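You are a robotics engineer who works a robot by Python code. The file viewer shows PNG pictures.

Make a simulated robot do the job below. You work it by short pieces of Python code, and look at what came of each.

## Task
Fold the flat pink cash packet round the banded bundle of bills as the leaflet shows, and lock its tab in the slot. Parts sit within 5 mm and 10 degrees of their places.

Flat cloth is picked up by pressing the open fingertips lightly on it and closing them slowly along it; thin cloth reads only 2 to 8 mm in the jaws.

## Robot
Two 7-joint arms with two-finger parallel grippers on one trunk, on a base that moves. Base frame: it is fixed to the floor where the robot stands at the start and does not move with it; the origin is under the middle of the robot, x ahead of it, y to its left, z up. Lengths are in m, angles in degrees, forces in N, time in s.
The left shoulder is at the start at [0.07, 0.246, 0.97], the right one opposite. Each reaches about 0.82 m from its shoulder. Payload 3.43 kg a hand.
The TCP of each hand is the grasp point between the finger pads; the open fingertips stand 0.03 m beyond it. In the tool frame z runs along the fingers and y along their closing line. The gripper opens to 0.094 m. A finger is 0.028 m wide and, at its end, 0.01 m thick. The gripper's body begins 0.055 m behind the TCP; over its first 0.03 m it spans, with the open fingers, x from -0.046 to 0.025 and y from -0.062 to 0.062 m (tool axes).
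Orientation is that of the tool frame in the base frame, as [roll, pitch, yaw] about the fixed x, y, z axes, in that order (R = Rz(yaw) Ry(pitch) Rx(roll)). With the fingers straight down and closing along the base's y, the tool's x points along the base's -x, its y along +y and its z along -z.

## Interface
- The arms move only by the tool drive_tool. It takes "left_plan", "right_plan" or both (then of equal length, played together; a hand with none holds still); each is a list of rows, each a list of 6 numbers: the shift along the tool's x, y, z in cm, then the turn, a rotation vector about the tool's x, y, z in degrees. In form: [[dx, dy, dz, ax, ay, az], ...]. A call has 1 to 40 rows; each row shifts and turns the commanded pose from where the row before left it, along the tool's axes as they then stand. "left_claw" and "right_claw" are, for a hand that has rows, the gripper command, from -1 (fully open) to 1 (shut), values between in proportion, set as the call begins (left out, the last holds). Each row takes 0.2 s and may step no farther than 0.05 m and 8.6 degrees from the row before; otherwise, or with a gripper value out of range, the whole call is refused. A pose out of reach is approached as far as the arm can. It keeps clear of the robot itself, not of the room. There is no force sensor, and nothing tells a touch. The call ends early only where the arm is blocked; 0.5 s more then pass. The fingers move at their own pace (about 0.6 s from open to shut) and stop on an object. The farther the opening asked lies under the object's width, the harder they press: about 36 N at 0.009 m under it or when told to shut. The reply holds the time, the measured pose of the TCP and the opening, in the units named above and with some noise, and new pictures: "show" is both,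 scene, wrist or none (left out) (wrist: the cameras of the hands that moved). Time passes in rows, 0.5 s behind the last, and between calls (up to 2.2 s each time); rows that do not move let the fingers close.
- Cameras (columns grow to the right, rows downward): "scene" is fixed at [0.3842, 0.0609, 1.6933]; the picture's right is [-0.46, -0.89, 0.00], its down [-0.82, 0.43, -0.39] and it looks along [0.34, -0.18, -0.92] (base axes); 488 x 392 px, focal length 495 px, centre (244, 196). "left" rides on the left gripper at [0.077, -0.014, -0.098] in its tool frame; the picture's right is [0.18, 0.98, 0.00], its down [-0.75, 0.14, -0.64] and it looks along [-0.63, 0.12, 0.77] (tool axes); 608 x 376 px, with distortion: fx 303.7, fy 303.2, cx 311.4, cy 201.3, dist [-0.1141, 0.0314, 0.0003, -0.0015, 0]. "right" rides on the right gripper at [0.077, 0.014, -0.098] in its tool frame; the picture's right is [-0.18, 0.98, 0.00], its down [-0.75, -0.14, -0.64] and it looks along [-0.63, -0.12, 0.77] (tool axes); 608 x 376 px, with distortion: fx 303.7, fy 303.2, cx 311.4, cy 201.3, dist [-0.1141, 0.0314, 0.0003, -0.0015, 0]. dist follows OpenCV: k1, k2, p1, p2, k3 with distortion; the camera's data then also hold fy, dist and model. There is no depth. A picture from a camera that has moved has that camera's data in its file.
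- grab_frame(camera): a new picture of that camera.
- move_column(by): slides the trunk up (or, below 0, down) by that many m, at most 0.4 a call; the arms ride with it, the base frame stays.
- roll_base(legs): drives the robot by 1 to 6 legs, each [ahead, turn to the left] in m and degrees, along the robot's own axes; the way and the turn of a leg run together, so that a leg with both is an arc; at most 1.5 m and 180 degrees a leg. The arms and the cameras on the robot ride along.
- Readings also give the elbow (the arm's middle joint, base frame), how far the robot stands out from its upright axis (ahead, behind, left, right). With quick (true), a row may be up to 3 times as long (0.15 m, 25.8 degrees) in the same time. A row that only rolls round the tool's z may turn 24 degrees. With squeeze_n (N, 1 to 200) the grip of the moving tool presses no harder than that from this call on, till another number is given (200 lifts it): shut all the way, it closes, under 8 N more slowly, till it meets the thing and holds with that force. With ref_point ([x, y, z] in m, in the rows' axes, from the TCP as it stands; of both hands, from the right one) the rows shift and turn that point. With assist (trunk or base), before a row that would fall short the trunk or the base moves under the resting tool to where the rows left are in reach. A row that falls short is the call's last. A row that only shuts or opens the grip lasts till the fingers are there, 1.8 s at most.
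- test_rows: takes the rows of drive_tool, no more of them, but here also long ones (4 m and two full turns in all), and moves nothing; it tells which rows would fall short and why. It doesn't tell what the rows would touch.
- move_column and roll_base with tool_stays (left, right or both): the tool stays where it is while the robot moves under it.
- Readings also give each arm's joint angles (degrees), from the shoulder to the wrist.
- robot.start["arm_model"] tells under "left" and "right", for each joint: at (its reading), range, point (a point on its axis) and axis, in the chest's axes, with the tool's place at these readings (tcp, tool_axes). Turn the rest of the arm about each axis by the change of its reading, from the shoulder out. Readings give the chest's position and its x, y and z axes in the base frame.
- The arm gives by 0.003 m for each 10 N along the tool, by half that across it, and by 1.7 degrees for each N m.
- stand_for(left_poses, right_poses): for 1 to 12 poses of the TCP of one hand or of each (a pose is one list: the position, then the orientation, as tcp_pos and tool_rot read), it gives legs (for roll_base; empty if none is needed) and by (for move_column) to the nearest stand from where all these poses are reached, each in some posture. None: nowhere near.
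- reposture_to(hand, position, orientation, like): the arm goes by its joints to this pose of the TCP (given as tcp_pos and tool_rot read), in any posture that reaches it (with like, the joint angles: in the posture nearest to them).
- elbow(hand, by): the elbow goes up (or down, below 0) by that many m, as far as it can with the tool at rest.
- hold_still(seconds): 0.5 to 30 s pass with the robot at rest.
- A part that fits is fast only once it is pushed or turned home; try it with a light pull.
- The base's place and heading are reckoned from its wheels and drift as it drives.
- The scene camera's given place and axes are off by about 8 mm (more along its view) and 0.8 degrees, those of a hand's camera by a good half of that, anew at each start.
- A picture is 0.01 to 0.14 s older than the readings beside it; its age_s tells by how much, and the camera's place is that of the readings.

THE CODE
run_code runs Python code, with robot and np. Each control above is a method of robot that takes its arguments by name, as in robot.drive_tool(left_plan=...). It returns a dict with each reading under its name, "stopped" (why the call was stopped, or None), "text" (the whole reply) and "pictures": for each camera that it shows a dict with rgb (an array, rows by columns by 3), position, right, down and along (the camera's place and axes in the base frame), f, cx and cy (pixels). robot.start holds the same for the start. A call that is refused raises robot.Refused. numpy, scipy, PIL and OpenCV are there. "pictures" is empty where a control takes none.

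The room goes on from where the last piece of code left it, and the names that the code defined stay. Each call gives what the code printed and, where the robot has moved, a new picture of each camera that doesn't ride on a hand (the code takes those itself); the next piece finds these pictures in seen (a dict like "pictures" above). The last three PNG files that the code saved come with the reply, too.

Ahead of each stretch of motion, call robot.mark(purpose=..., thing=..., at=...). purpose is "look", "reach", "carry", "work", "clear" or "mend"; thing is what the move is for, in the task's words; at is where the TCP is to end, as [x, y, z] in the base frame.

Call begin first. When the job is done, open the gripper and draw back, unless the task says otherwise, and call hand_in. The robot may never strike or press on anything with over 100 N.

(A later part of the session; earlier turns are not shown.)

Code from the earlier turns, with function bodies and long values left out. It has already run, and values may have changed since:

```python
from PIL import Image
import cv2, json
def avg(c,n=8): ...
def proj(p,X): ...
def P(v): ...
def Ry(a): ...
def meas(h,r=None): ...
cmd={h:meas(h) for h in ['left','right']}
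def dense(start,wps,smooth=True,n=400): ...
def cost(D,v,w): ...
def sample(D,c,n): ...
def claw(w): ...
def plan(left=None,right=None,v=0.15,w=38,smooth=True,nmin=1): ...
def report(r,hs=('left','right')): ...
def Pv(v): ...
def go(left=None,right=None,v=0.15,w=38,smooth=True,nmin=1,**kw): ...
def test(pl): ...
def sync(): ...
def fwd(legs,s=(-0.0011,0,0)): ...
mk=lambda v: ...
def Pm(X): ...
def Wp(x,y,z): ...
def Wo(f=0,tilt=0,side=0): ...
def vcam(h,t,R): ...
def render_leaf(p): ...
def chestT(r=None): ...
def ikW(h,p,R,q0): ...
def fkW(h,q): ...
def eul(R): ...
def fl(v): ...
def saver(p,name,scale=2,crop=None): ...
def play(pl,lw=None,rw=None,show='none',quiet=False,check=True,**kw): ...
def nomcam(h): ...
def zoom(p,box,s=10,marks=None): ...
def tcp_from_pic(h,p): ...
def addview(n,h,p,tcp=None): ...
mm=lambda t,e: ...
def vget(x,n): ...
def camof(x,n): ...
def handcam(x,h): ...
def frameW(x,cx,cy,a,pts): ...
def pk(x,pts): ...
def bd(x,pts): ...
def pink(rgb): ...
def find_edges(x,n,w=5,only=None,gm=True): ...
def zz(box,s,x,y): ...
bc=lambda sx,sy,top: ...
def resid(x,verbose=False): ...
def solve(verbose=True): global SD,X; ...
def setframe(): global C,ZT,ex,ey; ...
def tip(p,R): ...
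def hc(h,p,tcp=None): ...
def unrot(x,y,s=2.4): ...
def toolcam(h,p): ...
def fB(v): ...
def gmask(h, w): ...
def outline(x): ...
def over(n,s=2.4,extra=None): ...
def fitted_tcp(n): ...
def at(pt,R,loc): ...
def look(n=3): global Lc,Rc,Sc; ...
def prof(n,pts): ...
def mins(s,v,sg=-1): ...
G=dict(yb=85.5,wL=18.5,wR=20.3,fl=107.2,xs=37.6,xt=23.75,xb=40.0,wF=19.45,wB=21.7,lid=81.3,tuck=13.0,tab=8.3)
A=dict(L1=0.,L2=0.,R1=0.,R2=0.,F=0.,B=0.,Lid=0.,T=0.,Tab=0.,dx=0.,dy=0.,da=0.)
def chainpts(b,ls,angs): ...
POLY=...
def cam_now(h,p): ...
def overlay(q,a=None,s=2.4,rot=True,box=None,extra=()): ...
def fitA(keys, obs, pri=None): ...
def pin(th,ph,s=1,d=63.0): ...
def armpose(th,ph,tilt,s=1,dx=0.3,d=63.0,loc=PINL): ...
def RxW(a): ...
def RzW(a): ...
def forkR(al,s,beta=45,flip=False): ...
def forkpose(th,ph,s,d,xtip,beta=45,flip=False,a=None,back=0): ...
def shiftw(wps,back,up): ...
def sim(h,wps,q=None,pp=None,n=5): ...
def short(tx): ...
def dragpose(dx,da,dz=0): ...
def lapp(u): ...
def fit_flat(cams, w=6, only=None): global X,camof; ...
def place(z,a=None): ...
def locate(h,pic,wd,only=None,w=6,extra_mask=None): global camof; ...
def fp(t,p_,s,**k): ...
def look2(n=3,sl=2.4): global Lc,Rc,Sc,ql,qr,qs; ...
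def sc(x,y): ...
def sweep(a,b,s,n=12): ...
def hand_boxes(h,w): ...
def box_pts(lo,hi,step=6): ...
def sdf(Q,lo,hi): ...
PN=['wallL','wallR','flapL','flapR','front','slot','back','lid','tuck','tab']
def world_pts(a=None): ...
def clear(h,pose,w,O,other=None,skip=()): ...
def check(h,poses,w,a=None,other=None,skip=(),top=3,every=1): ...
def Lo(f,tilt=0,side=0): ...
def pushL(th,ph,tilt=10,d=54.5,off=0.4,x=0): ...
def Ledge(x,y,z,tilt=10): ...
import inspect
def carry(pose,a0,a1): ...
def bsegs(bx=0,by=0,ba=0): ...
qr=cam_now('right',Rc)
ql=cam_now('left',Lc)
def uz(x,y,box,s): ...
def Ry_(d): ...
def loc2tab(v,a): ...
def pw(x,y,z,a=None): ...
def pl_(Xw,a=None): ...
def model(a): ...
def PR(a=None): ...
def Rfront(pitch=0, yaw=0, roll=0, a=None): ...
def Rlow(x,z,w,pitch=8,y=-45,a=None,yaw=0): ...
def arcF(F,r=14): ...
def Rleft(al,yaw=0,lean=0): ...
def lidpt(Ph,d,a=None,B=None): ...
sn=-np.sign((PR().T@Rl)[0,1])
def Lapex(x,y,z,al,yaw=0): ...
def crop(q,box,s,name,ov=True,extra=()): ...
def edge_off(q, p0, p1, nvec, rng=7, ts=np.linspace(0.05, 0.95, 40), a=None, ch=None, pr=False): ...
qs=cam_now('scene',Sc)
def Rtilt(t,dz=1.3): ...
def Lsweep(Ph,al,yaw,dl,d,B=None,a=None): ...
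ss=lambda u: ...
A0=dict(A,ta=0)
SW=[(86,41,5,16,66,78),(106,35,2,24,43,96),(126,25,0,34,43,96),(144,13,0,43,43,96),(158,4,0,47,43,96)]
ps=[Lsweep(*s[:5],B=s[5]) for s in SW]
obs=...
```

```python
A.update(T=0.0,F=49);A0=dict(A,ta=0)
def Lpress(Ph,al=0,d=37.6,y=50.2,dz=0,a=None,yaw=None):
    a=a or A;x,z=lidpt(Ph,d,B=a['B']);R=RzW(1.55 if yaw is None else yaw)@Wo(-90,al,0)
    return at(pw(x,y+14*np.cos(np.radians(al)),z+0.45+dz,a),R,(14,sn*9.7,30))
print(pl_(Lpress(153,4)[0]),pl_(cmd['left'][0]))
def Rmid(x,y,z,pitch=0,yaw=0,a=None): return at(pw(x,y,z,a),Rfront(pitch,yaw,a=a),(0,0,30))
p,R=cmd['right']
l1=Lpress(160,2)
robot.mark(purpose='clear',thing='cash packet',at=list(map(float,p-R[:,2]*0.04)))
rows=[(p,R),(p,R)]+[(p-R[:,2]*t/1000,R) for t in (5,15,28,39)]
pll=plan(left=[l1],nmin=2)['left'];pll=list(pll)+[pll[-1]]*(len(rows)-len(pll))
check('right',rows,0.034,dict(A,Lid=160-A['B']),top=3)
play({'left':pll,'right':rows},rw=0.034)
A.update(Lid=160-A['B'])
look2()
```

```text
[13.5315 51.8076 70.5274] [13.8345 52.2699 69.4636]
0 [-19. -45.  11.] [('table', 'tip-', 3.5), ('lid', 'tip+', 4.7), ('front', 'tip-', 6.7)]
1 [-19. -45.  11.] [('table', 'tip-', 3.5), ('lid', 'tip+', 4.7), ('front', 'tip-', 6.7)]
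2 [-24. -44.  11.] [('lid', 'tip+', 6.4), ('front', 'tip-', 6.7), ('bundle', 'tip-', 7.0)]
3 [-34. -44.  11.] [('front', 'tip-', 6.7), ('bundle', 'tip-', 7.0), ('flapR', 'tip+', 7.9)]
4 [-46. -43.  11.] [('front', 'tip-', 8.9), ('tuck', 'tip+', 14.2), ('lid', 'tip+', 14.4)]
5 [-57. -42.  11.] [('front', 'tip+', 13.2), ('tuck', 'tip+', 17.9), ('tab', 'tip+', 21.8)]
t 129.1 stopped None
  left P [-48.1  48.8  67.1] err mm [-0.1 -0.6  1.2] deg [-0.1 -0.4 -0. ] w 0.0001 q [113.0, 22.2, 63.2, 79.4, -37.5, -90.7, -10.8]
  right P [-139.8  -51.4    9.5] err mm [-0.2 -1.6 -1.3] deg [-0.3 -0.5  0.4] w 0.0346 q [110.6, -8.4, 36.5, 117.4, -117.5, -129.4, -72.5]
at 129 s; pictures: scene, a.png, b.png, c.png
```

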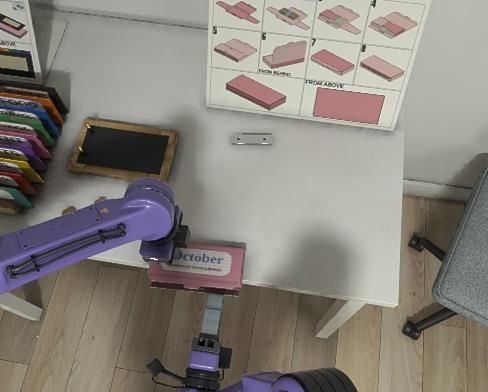

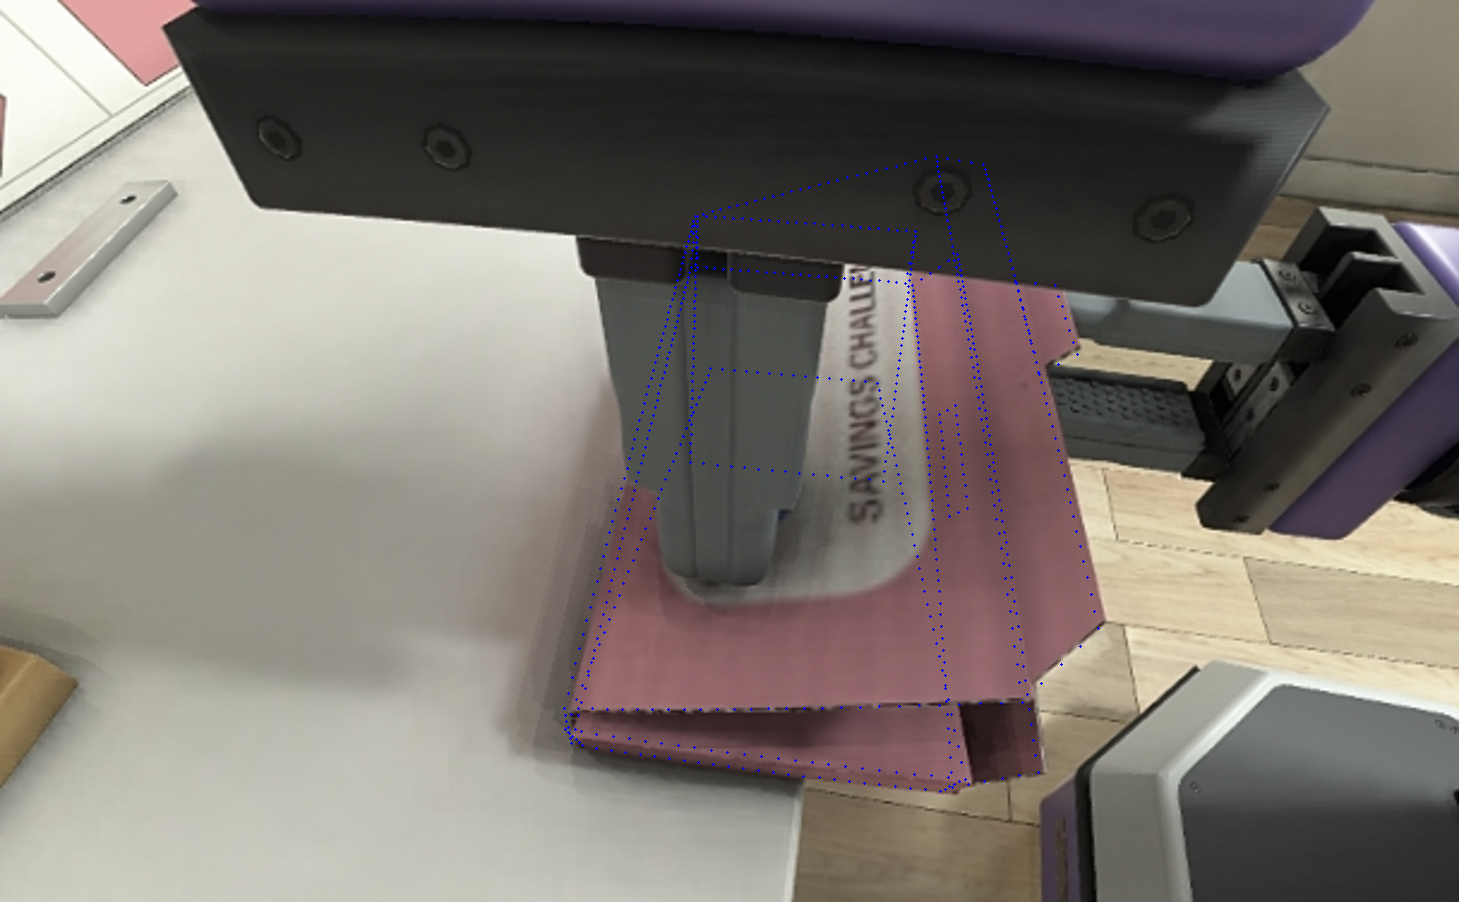

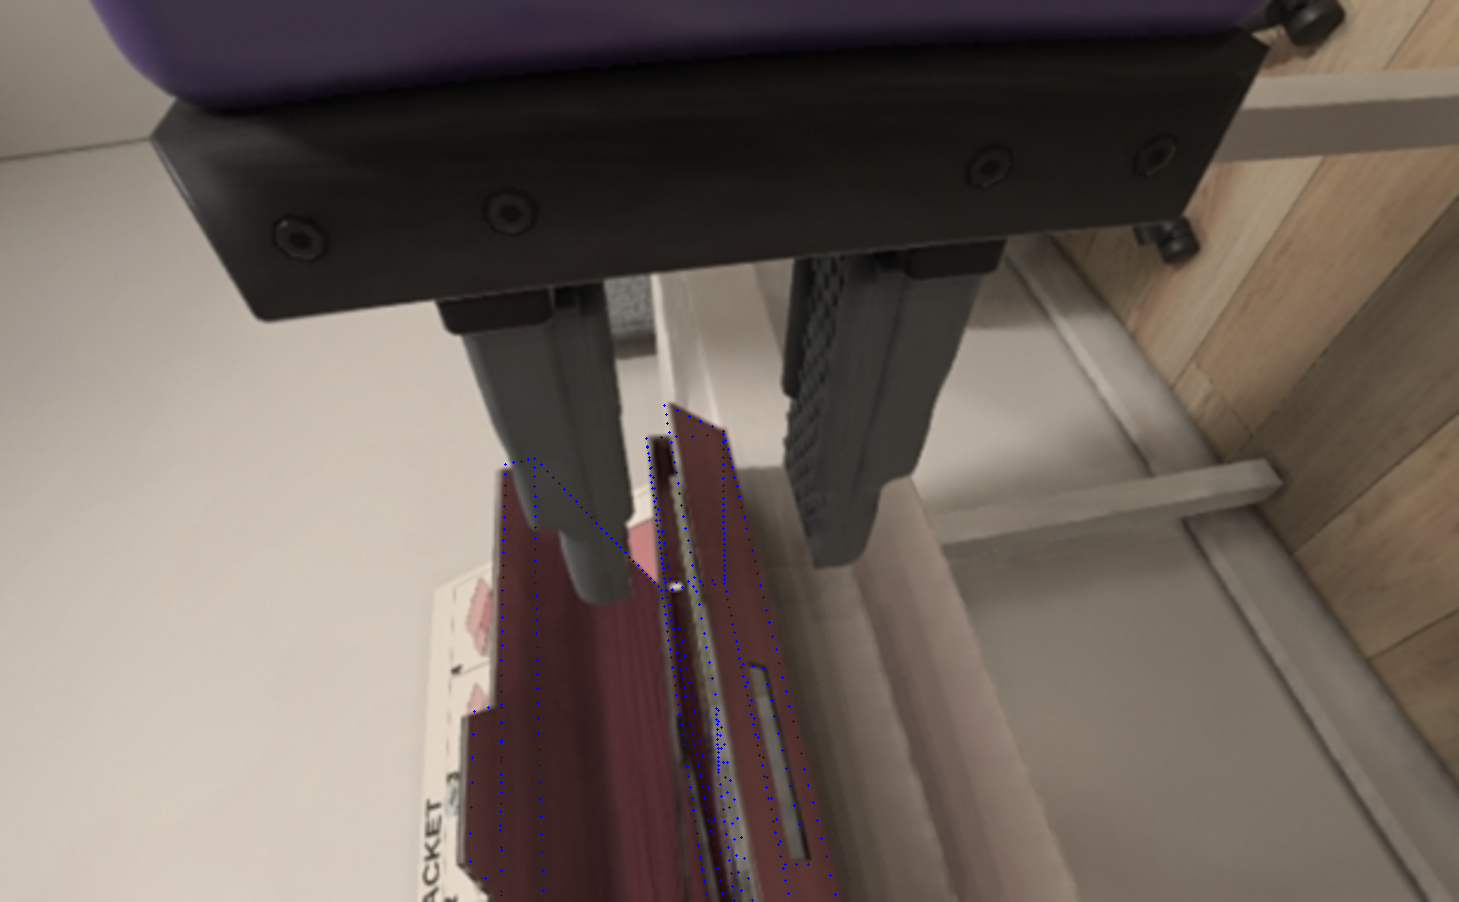

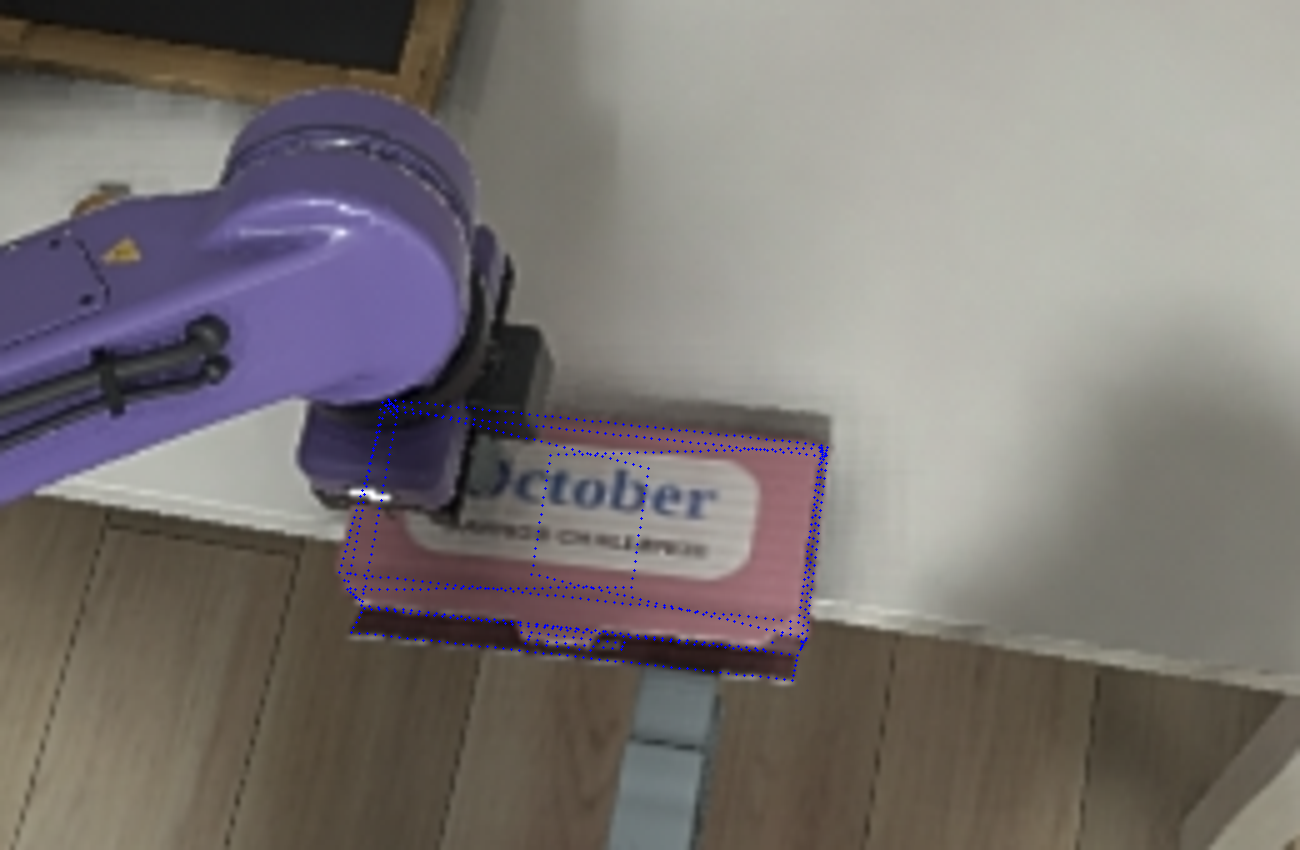

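```python
A.update(Lid=158.5-A['B']);A1=dict(A);A2=dict(A,dx=-33.5,dy=-2.1,da=1.5)
ap=[Rmid(-62,-26,5,yaw=-2),Rmid(-59,-2,-6,yaw=-1),Rmid(-50,8,-8),Rmid(-43.5,8,-8)]
pa=plan(right=ap,v=0.07)['right'];check('right',pa,0.008,top=2)
n=7;us=[ss((i+1)/n) for i in range(n)]
As=[dict(A,**{k:A1[k]+(A2[k]-A1[k])*u for k in ('dx','dy','da')}) for u in us]
pr=[Rmid(-43.5+2.2*min(1,u*3),8,-8,a=a) for a,u in zip(As,us)]
pll=[Lpress(160+13*u,2*(1-u),a=a) for a,u in zip(As,us)]
check('right',pr[-1:],0.0045,A2,top=3)
robot.mark(purpose='carry',thing='cash packet',at=list(map(float,pr[-1][0])))
play({'right':list(pa)+pr,'left':[cmd['left']]*len(pa)+pll},rw=0.0045)
A.update(A2);A.update(Lid=172-A['B'])
look2()
```

```text
0 [-60. -37.   9.] [('front', 'tip+', 6.3), ('bundle', 'tip+', 26.1)]
1 [-62. -24.   4.] [('front', 'tip+', 9.0), ('bundle', 'tip+', 28.7)]
2 [-62. -13.  -1.] [('front', 'tip+', 9.6), ('bundle', 'tip+', 28.9)]
3 [-59.  -1.  -6.] [('front', 'tip+', 9.3), ('bundle', 'tip+', 25.4)]
4 [-50.   8.  -8.] [('front', 'tip+', 4.0), ('bundle', 'tip+', 16.8)]
5 [-44.   8.  -8.] [('front', 'tip+', -0.3), ('bundle', 'tip+', 10.5)]
0 [-19.   8.  -8.] [('front', 'tip+', -0.2), ('table', 'tip+', 6.6), ('bundle', 'tip+', 8.3)]
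t 132.0 stopped None
  right P [-106.4    3.    -9.1] err mm [-1.4 -1.  -1.1] deg [-0.2 -0.3  0.2] w 0.0038 q [101.5, -11.3, 40.4, 101.6, -125.4, -120.9, -85.5]
  left P [-24.8  48.7  57.9] err mm [-0.4  0.4  0.8] deg [ 0.  -0.3 -0.1] w 0.0001 q [109.8, 17.9, 63.1, 71.0, -37.5, -92.9, -13.2]
at 132 s; pictures: scene, a.png, b.png, c.png
```

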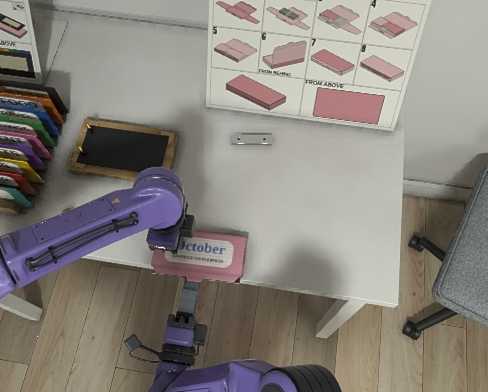

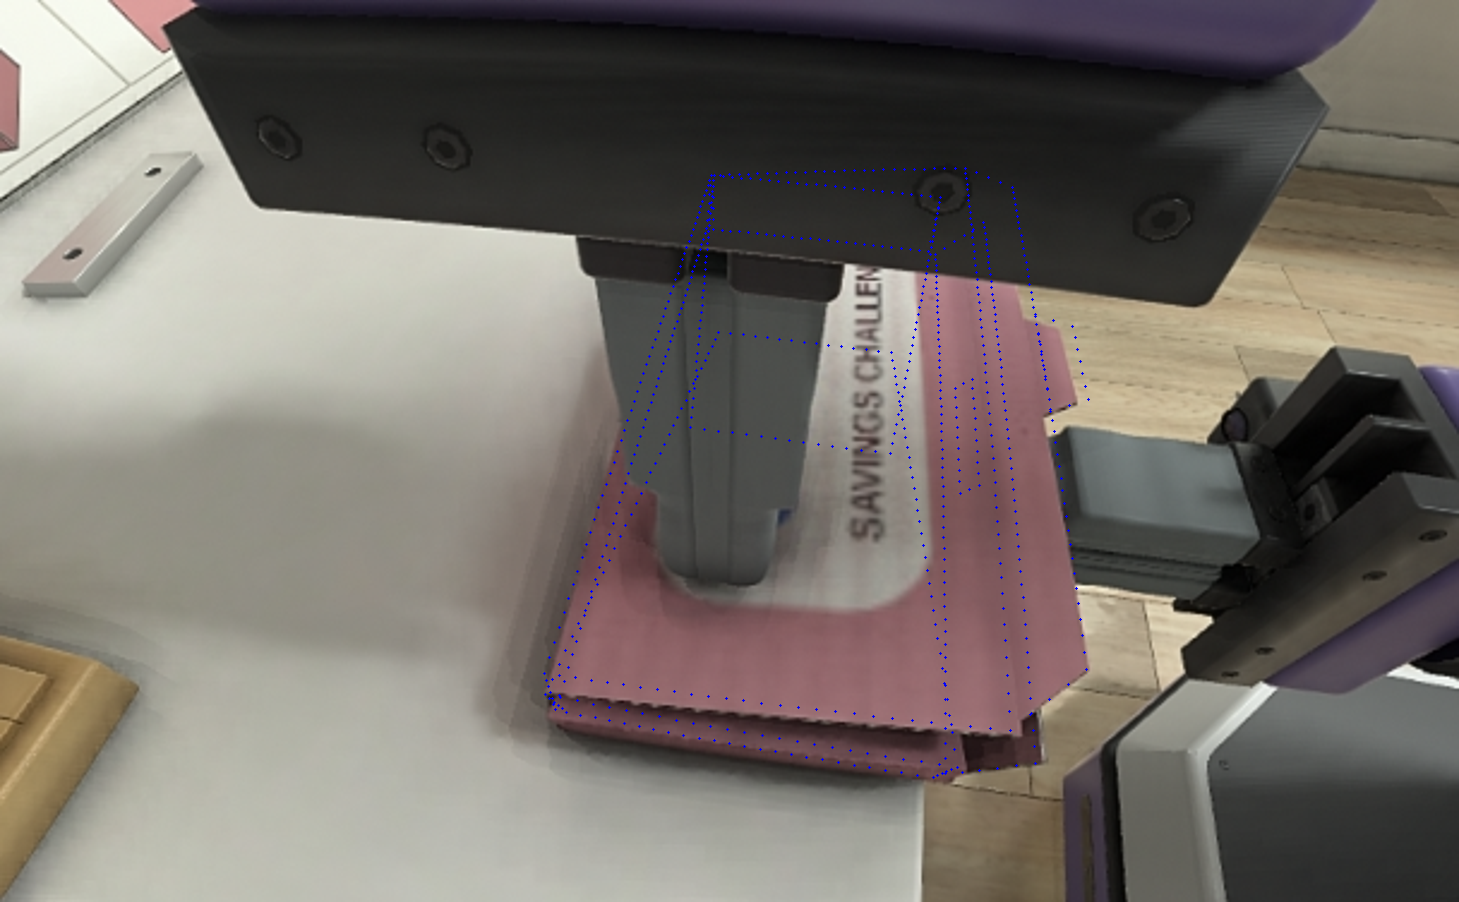

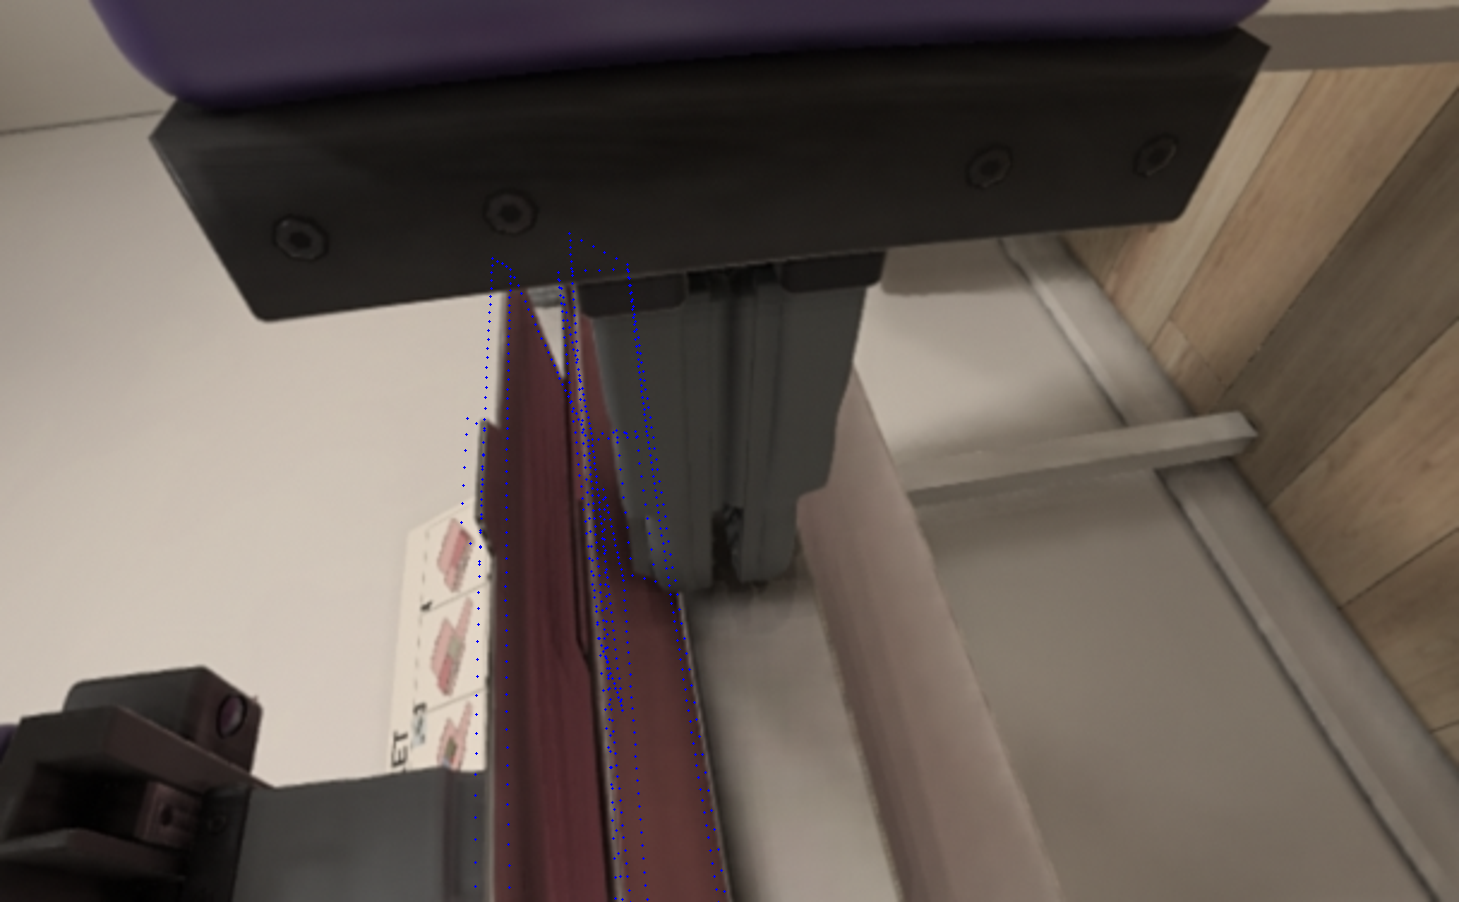

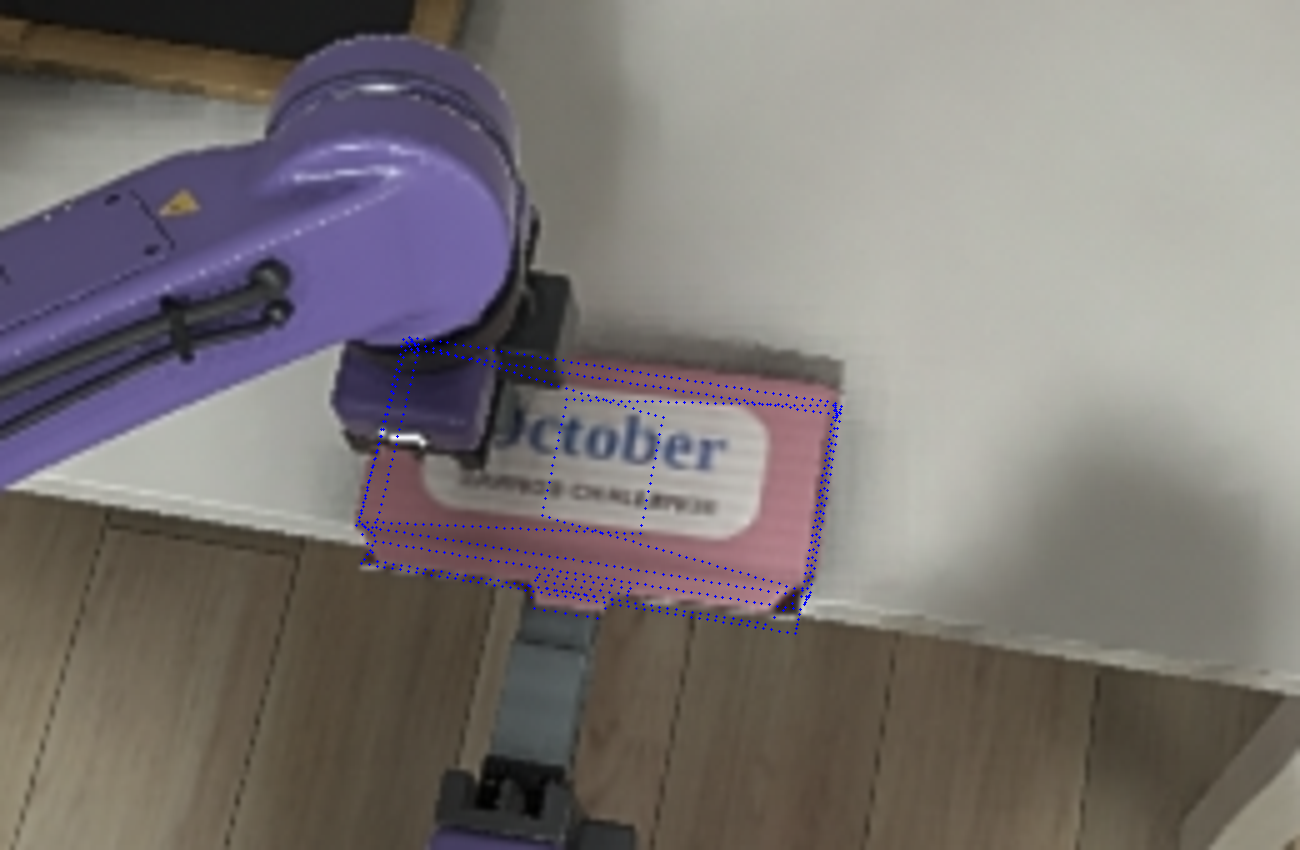

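```python
obs=[(ql,'B1l',unrot(550,693)),(ql,'B2l',unrot(1022,735)),(ql,'B3l',unrot(1087,668)),(ql,'T0l',unrot(1044,417)),(ql,'T1l',unrot(1077,405)),(ql,'T1r',unrot(1060,328)),(ql,'T0r',unrot(1023,318)),(ql,'F3l',unrot(1042,763)),(ql,'L1f',unrot(967,771)),
(qr,'T1r',unrot(484,420)),(qr,'T1l',unrot(478,520)),(qr,'T0l',unrot(494,556)),
(qs,'F3l',sc(360,568)),(qs,'F3r',sc(798,617)),(qs,'B1r',sc(840,390)),(qs,'B3r',sc(775,607)),(qs,'T1l',sc(533,604)),(qs,'T1r',sc(596,611))]
fitA(['B','Lid','dx','dy','da','F','L1'],obs)
Image.fromarray(overlay(ql)).save('a.png');crop(qr,(280,20,460,270),4,'b.png');Image.fromarray(overlay(qs,s=10,rot=False,box=(135,215,260,295))).save('c.png')
for h in ('left','right'):
    p,R=cmd[h];print(h,pl_(p+R[:,2]*0.03).round(1));p,R=meas(h);print(h,pl_(p+R[:,2]*0.03).round(1))
def tabedge():
    for y in (-85,-35,0,52,85):
        xs=np.linspace(-80,10,901);Q=np.array([P(pw(x,y,0)) for x in xs])*1000;print(y,xs[np.argmin(abs(Q[:,0]+68.3+0.0255*Q[:,1]))].round(1),end='; ')
tabedge()
```

```text
{'B': (96.6, 1.2), 'Lid': (76.8, 1.3), 'dx': (-31.2, 0.5), 'dy': (-0.5, 0.2), 'da': (4.1, 0.2), 'F': (48.6, 2.7), 'L1': (80.0, 1.3)} [ 0.3  0.2  0.9  0.6 -1.5 -1.4  0.5  0.6 -0.5  0.9  0.2 -0.7  0.3 -0.2 -0.4  1.1  0.4 -0.   0.1  0.2 -0.1  0.8 -0.1 -2.1  0.6 -0.   0.3  0.3 -2.1 -0.4 -0.9
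  1.2  1.2  0.7  1.3  0.8]
left [10.1 48.2 27.1]
left [10.  48.6 27.9]
right [-43.3   8.4  -8. ]
right [-44.8   7.6  -8.9]
-85 -41.0; -35 -38.7; 0 -37.1; 52 -34.8; 85 -33.3;
at 132 s; pictures: a.png, b.png, c.png
```

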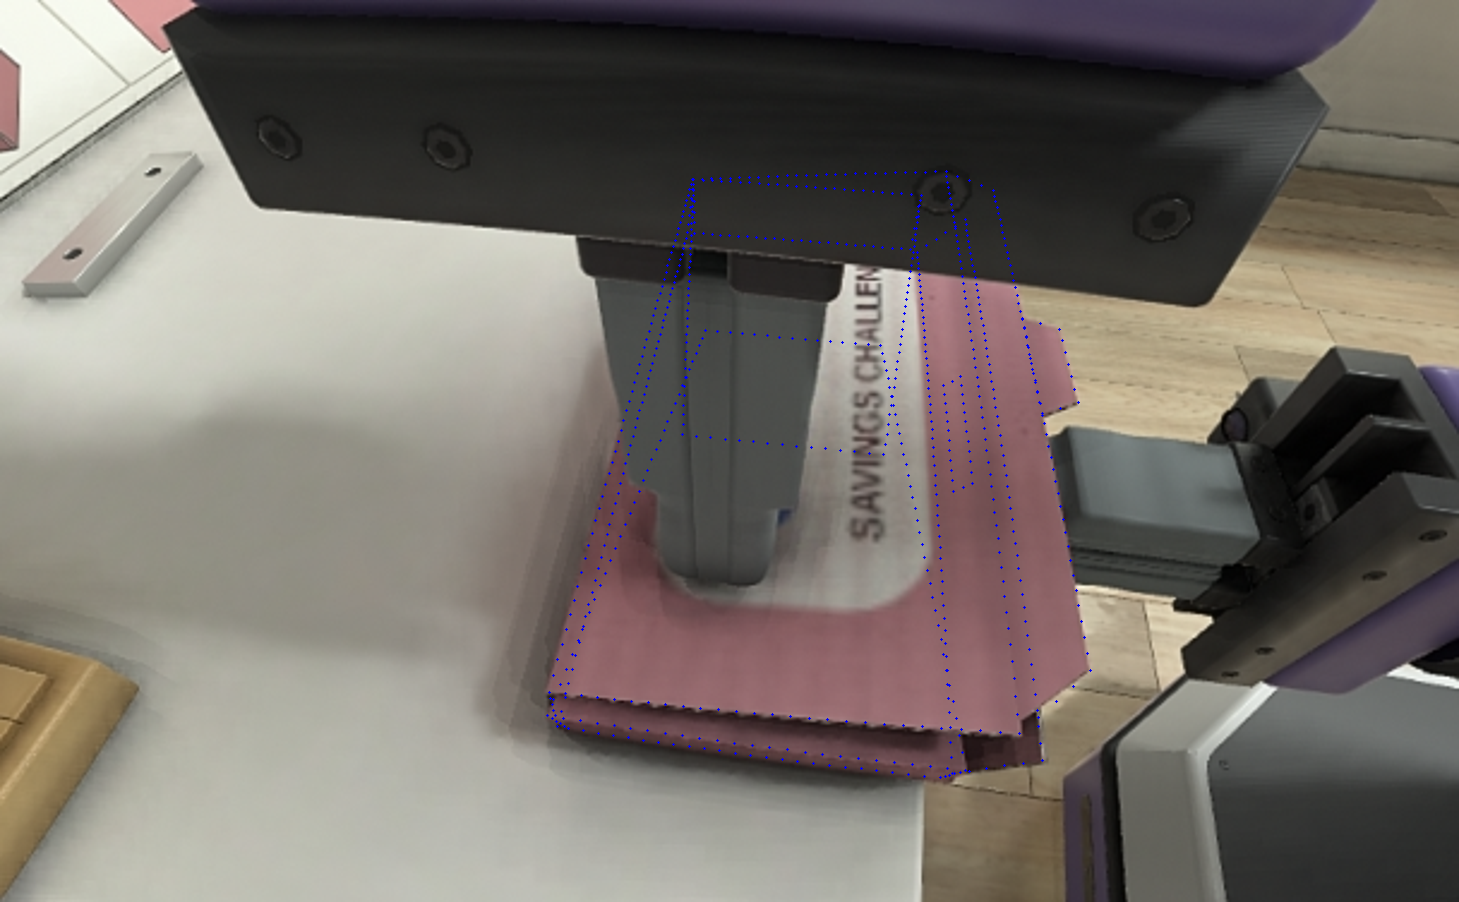

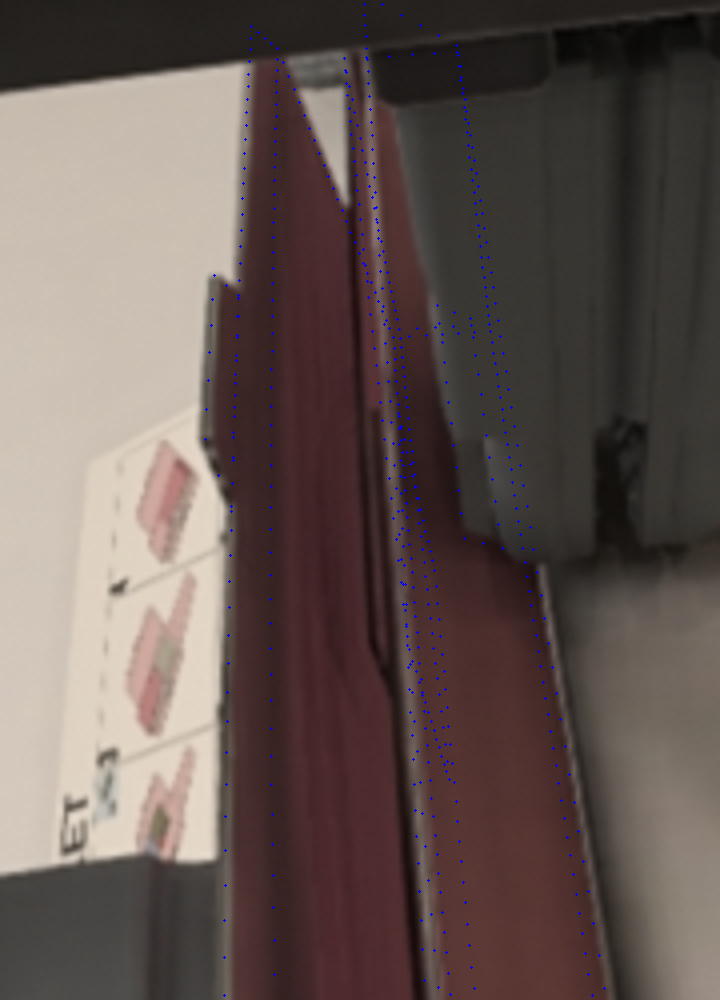

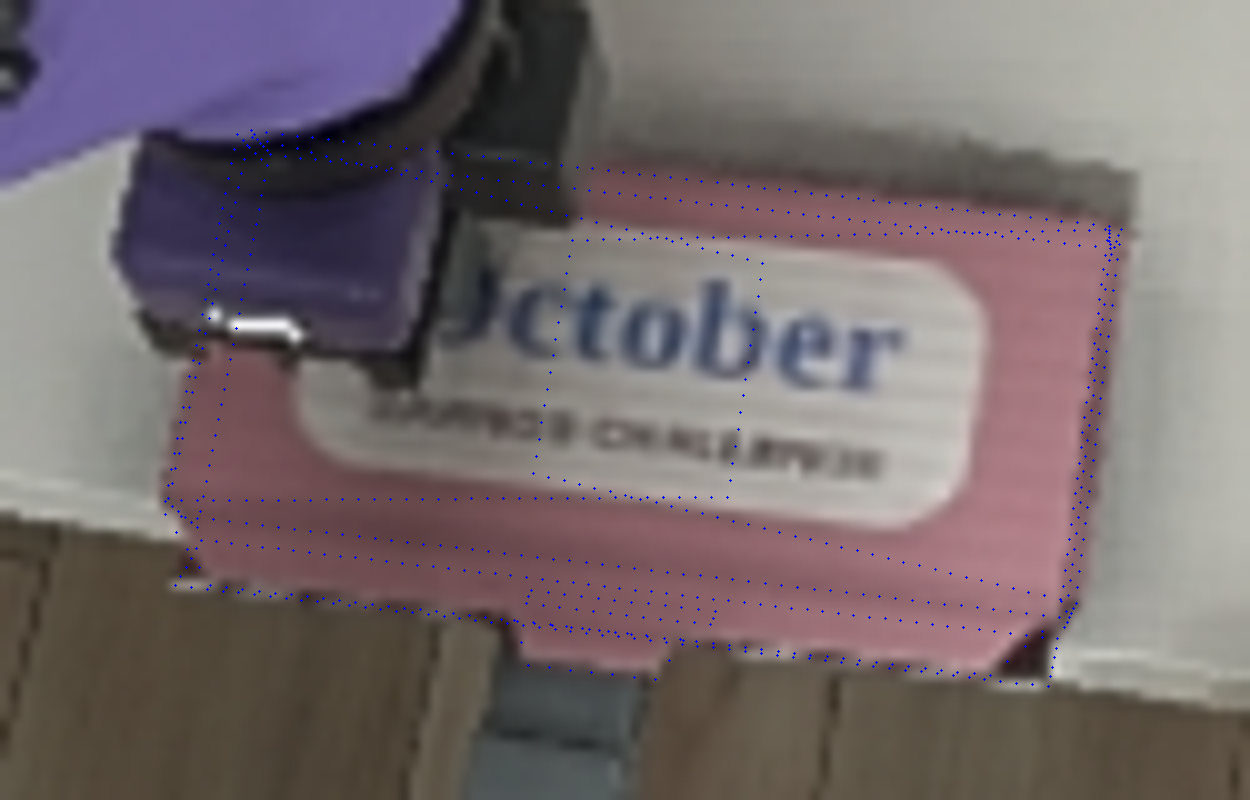

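```python
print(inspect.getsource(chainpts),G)
lp=Lpress(180,0,d=37.3,y=48.2,dz=-3.6,yaw=A['da'])
print(pl_(lp[0]+lp[1][:,2]*0.03))
A.update(Lid=180-A['B'])
WH=4.0
def Rbot(x,z,y=0,pitch=0,w=None): return at(pw(x,y,z),Rfront(pitch),(0,-(w or WH)/2-9.7,30))
def Rpad(x,z,y=0,pitch=0,w=None): return at(pw(x,y,z),Rfront(pitch),(0,-(w or WH)/2,30))
wp=[Rmid(-60,5,-6),Rmid(-73,2,6),Rmid(-74,1,26),Rbot(-66,27,1)]
pr=plan(right=wp,v=0.07)['right'];check('right',pr,WH/1000,top=2)
pll=plan(left=[lp],nmin=4)['left'];pll=list(pll)+[pll[-1]]*(len(pr)-len(pll))
robot.mark(purpose='reach',thing='tab of the cash packet',at=list(map(float,pr[-1][0])))
play({'left':pll,'right':pr})
look2()
```

```text
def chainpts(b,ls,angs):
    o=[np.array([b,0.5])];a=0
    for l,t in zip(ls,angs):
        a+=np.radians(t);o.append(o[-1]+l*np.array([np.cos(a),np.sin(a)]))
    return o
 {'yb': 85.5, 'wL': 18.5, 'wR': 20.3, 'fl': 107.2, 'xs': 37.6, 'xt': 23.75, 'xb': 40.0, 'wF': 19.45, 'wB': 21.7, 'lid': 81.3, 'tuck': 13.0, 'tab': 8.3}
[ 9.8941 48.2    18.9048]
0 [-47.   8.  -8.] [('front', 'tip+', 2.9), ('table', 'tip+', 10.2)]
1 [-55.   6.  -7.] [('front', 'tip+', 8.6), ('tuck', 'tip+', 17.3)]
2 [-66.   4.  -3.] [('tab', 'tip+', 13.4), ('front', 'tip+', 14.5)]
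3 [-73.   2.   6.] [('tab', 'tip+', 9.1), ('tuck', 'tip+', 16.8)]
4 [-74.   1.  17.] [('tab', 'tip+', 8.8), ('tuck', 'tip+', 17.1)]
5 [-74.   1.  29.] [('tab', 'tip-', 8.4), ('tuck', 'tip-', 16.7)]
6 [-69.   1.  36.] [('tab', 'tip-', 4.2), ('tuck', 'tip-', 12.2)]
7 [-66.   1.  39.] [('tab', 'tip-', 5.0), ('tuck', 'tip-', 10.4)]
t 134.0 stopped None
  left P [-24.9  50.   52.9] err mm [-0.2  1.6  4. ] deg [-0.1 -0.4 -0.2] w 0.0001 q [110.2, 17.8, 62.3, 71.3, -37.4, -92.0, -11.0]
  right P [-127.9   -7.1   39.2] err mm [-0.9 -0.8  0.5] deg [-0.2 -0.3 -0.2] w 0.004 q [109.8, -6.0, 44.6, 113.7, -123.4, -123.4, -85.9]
at 134 s; pictures: scene, a.png, b.png, c.png
```

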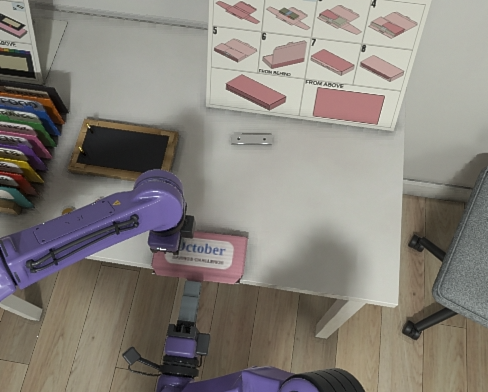

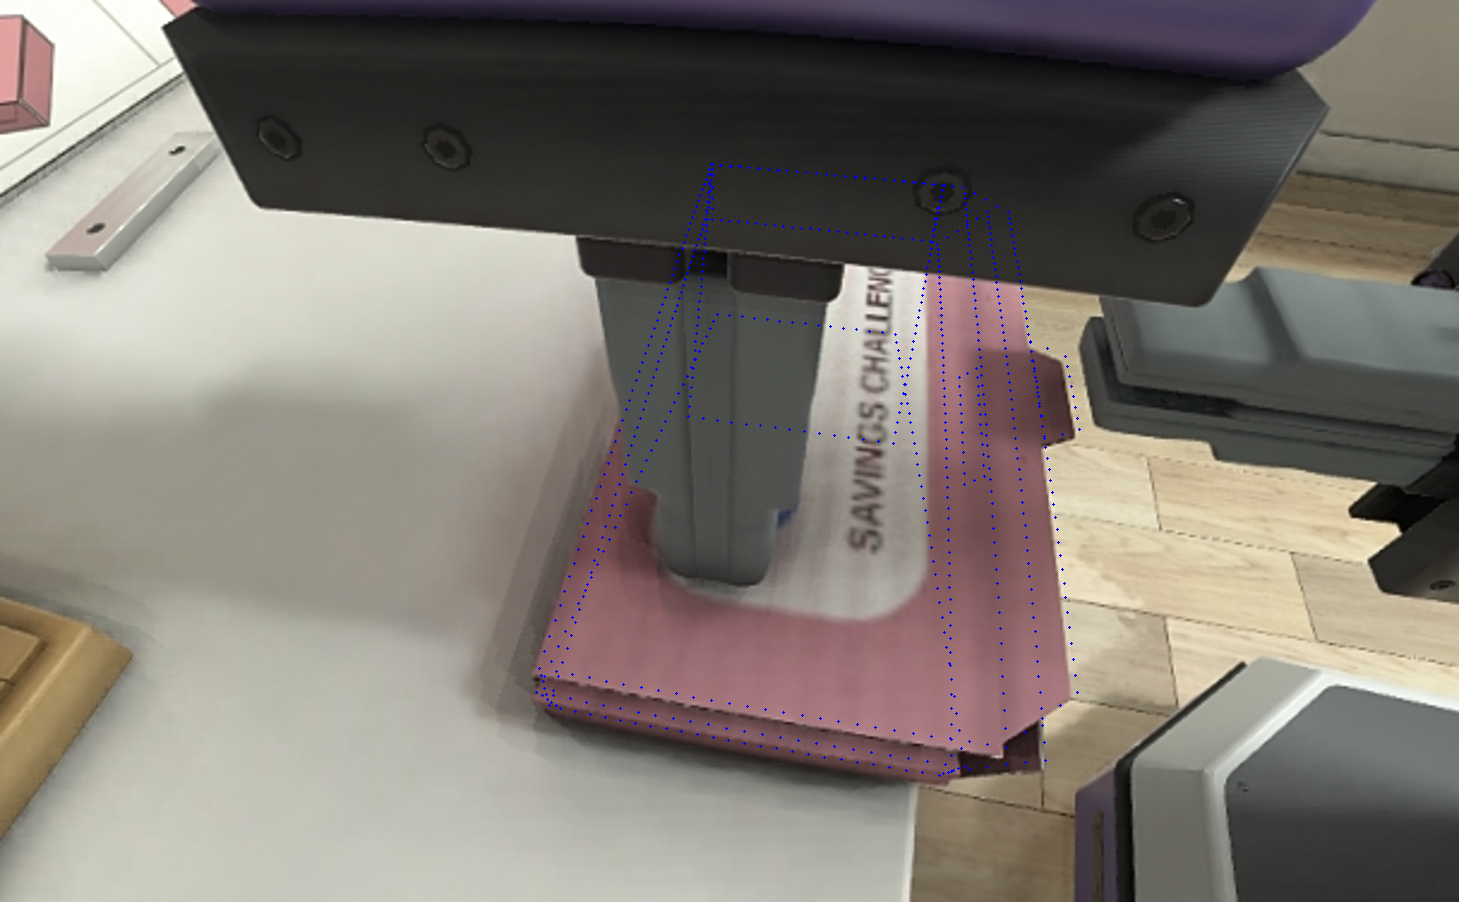

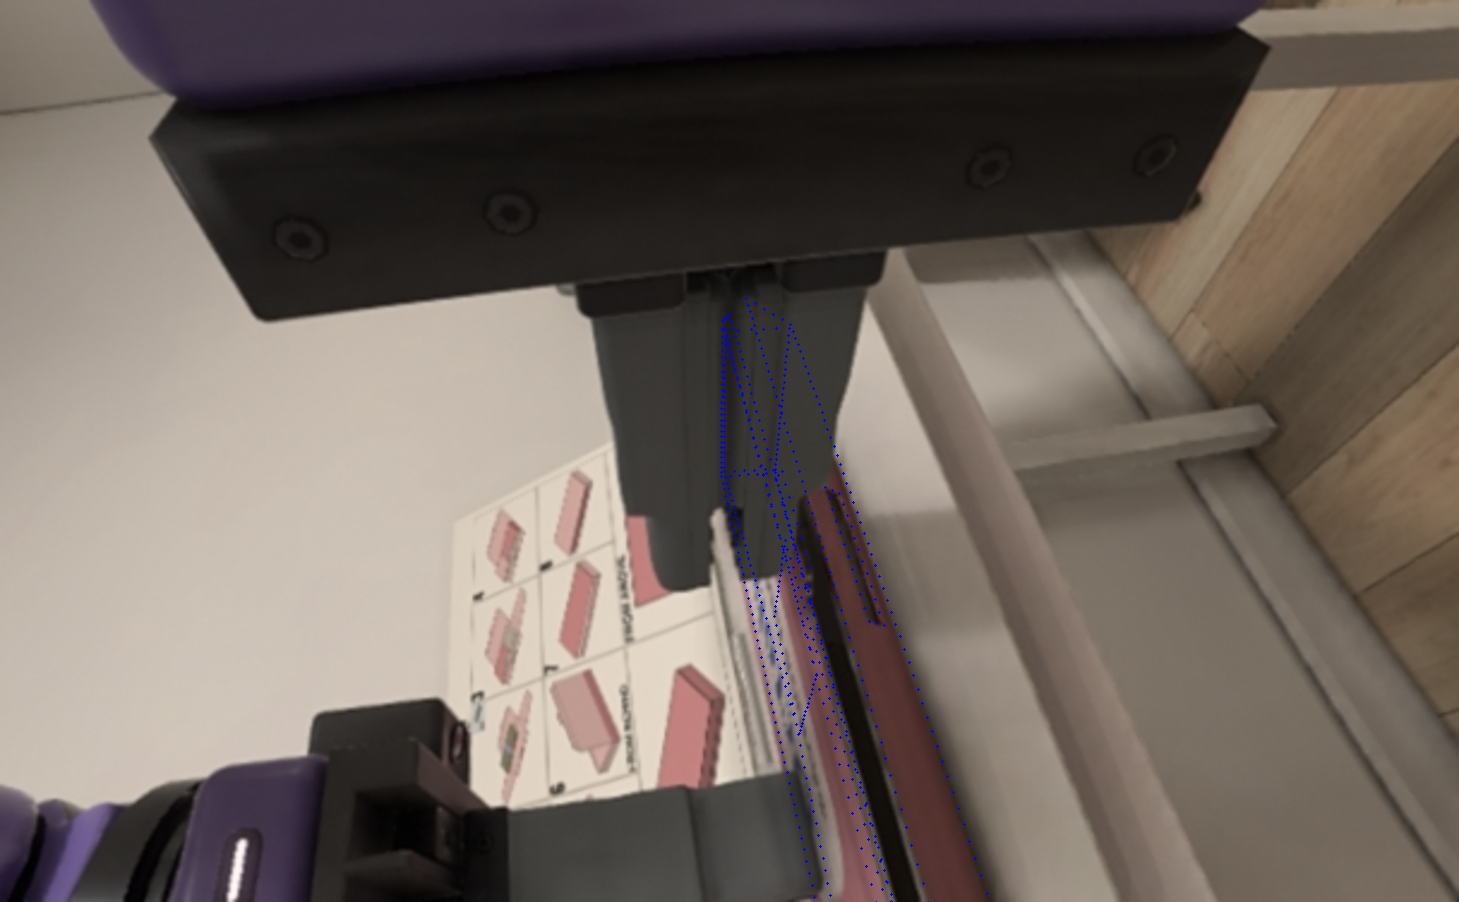

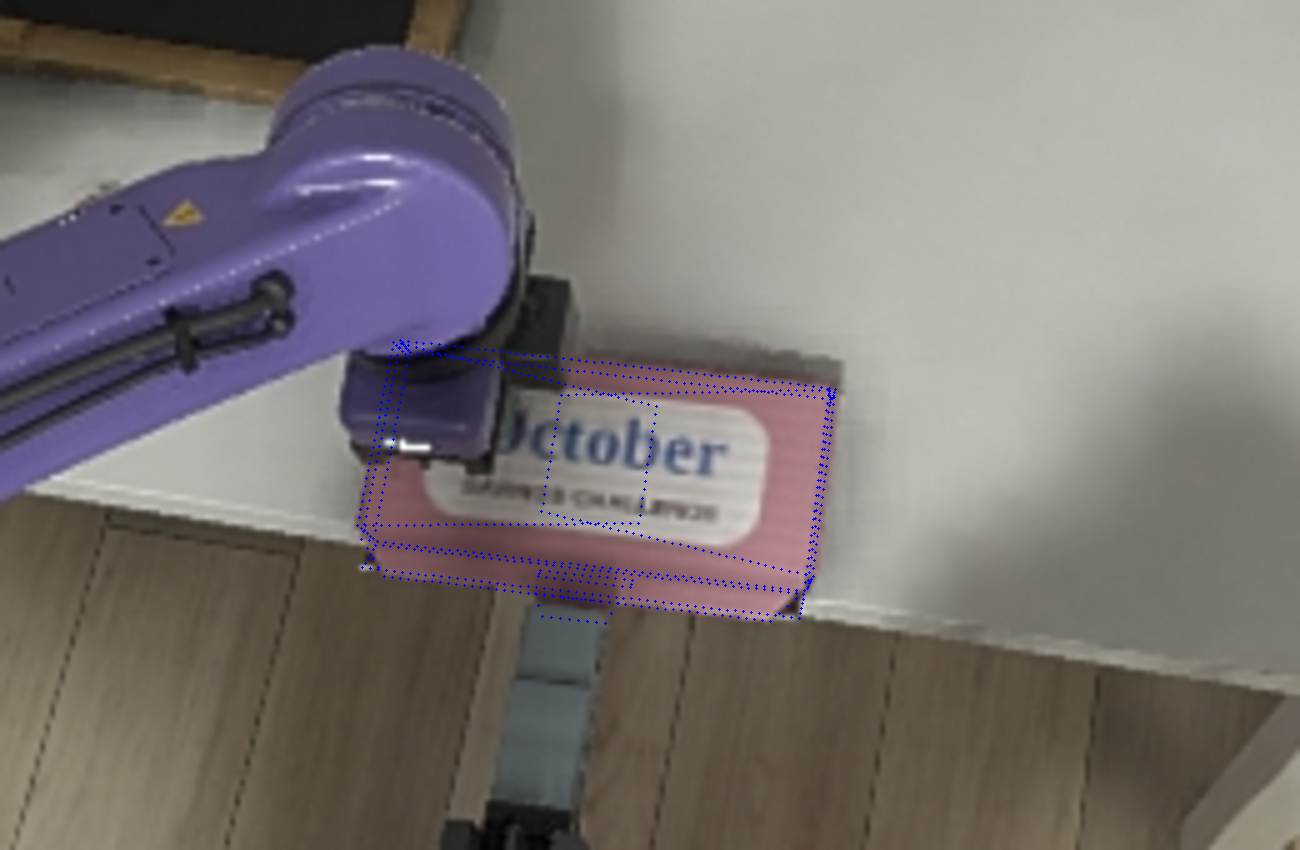

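```python
Lc=avg('left',8);ql=cam_now('left',Lc);Rc=avg('right',8);qr=cam_now('right',Rc)
def fsegs(h,w,pose=None,zs=(3,30)):
    p,R=pose or meas(h);S=[];f=lambda x,y,z:p+R@np.array([x,y,z])/1000
    for s in (1,-1):
        c=[(-14,s*w/2),(14,s*w/2),(14,s*(w/2+9.7)),(-14,s*(w/2+9.7))]
        for i in range(4):
            S.append((f(*c[i],zs[1]),f(*c[(i+1)%4],zs[1])));S.append((f(*c[i],zs[0]),f(*c[i],zs[1])))
    return S
def ov2(q,box,s,name,segs=(),packet=True,a=None,step=0.0008):
    im=np.array(Image.fromarray(q['rgb']).crop(box).resize((int((box[2]-box[0])*s),int((box[3]-box[1])*s)),Image.BICUBIC))
    M=model(a or A);L=[((0,0,255),[(M[pl[i]],M[pl[(i+1)%4]]) for n,pl in zip(PN,POLY) if n in ('front','slot','lid','tuck','tab') for i in range(4)] if packet else []),((0,255,0),segs)]
    for col,sg in L:
        for u,v in sg:
            Q=u+(v-u)*np.linspace(0,1,max(3,int(np.linalg.norm(v-u)/step)))[:,None];d=Q-q['position'];Q=Q[d@q['along']/np.linalg.norm(d,axis=1)>0.6]
            if len(Q):
                for w in proj(q,Q): cv2.circle(im,tuple(((w+.5-box[:2])*s).astype(int)),1,col,-1)
    Image.fromarray(np.ascontiguousarray(im[::-1,::-1])).save(name)
print(PN)
ov2(ql,(80,160,210,270),10,'a.png',fsegs('right',4))
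ov2(qr,(220,60,360,200),8,'b.png',fsegs('right',4))
ov2(ql,(150,30,400,120),5.5,'c.png')
```

```text
['wallL', 'wallR', 'flapL', 'flapR', 'front', 'slot', 'back', 'lid', 'tuck', 'tab']
at 134 s; pictures: a.png, b.png, c.png
```

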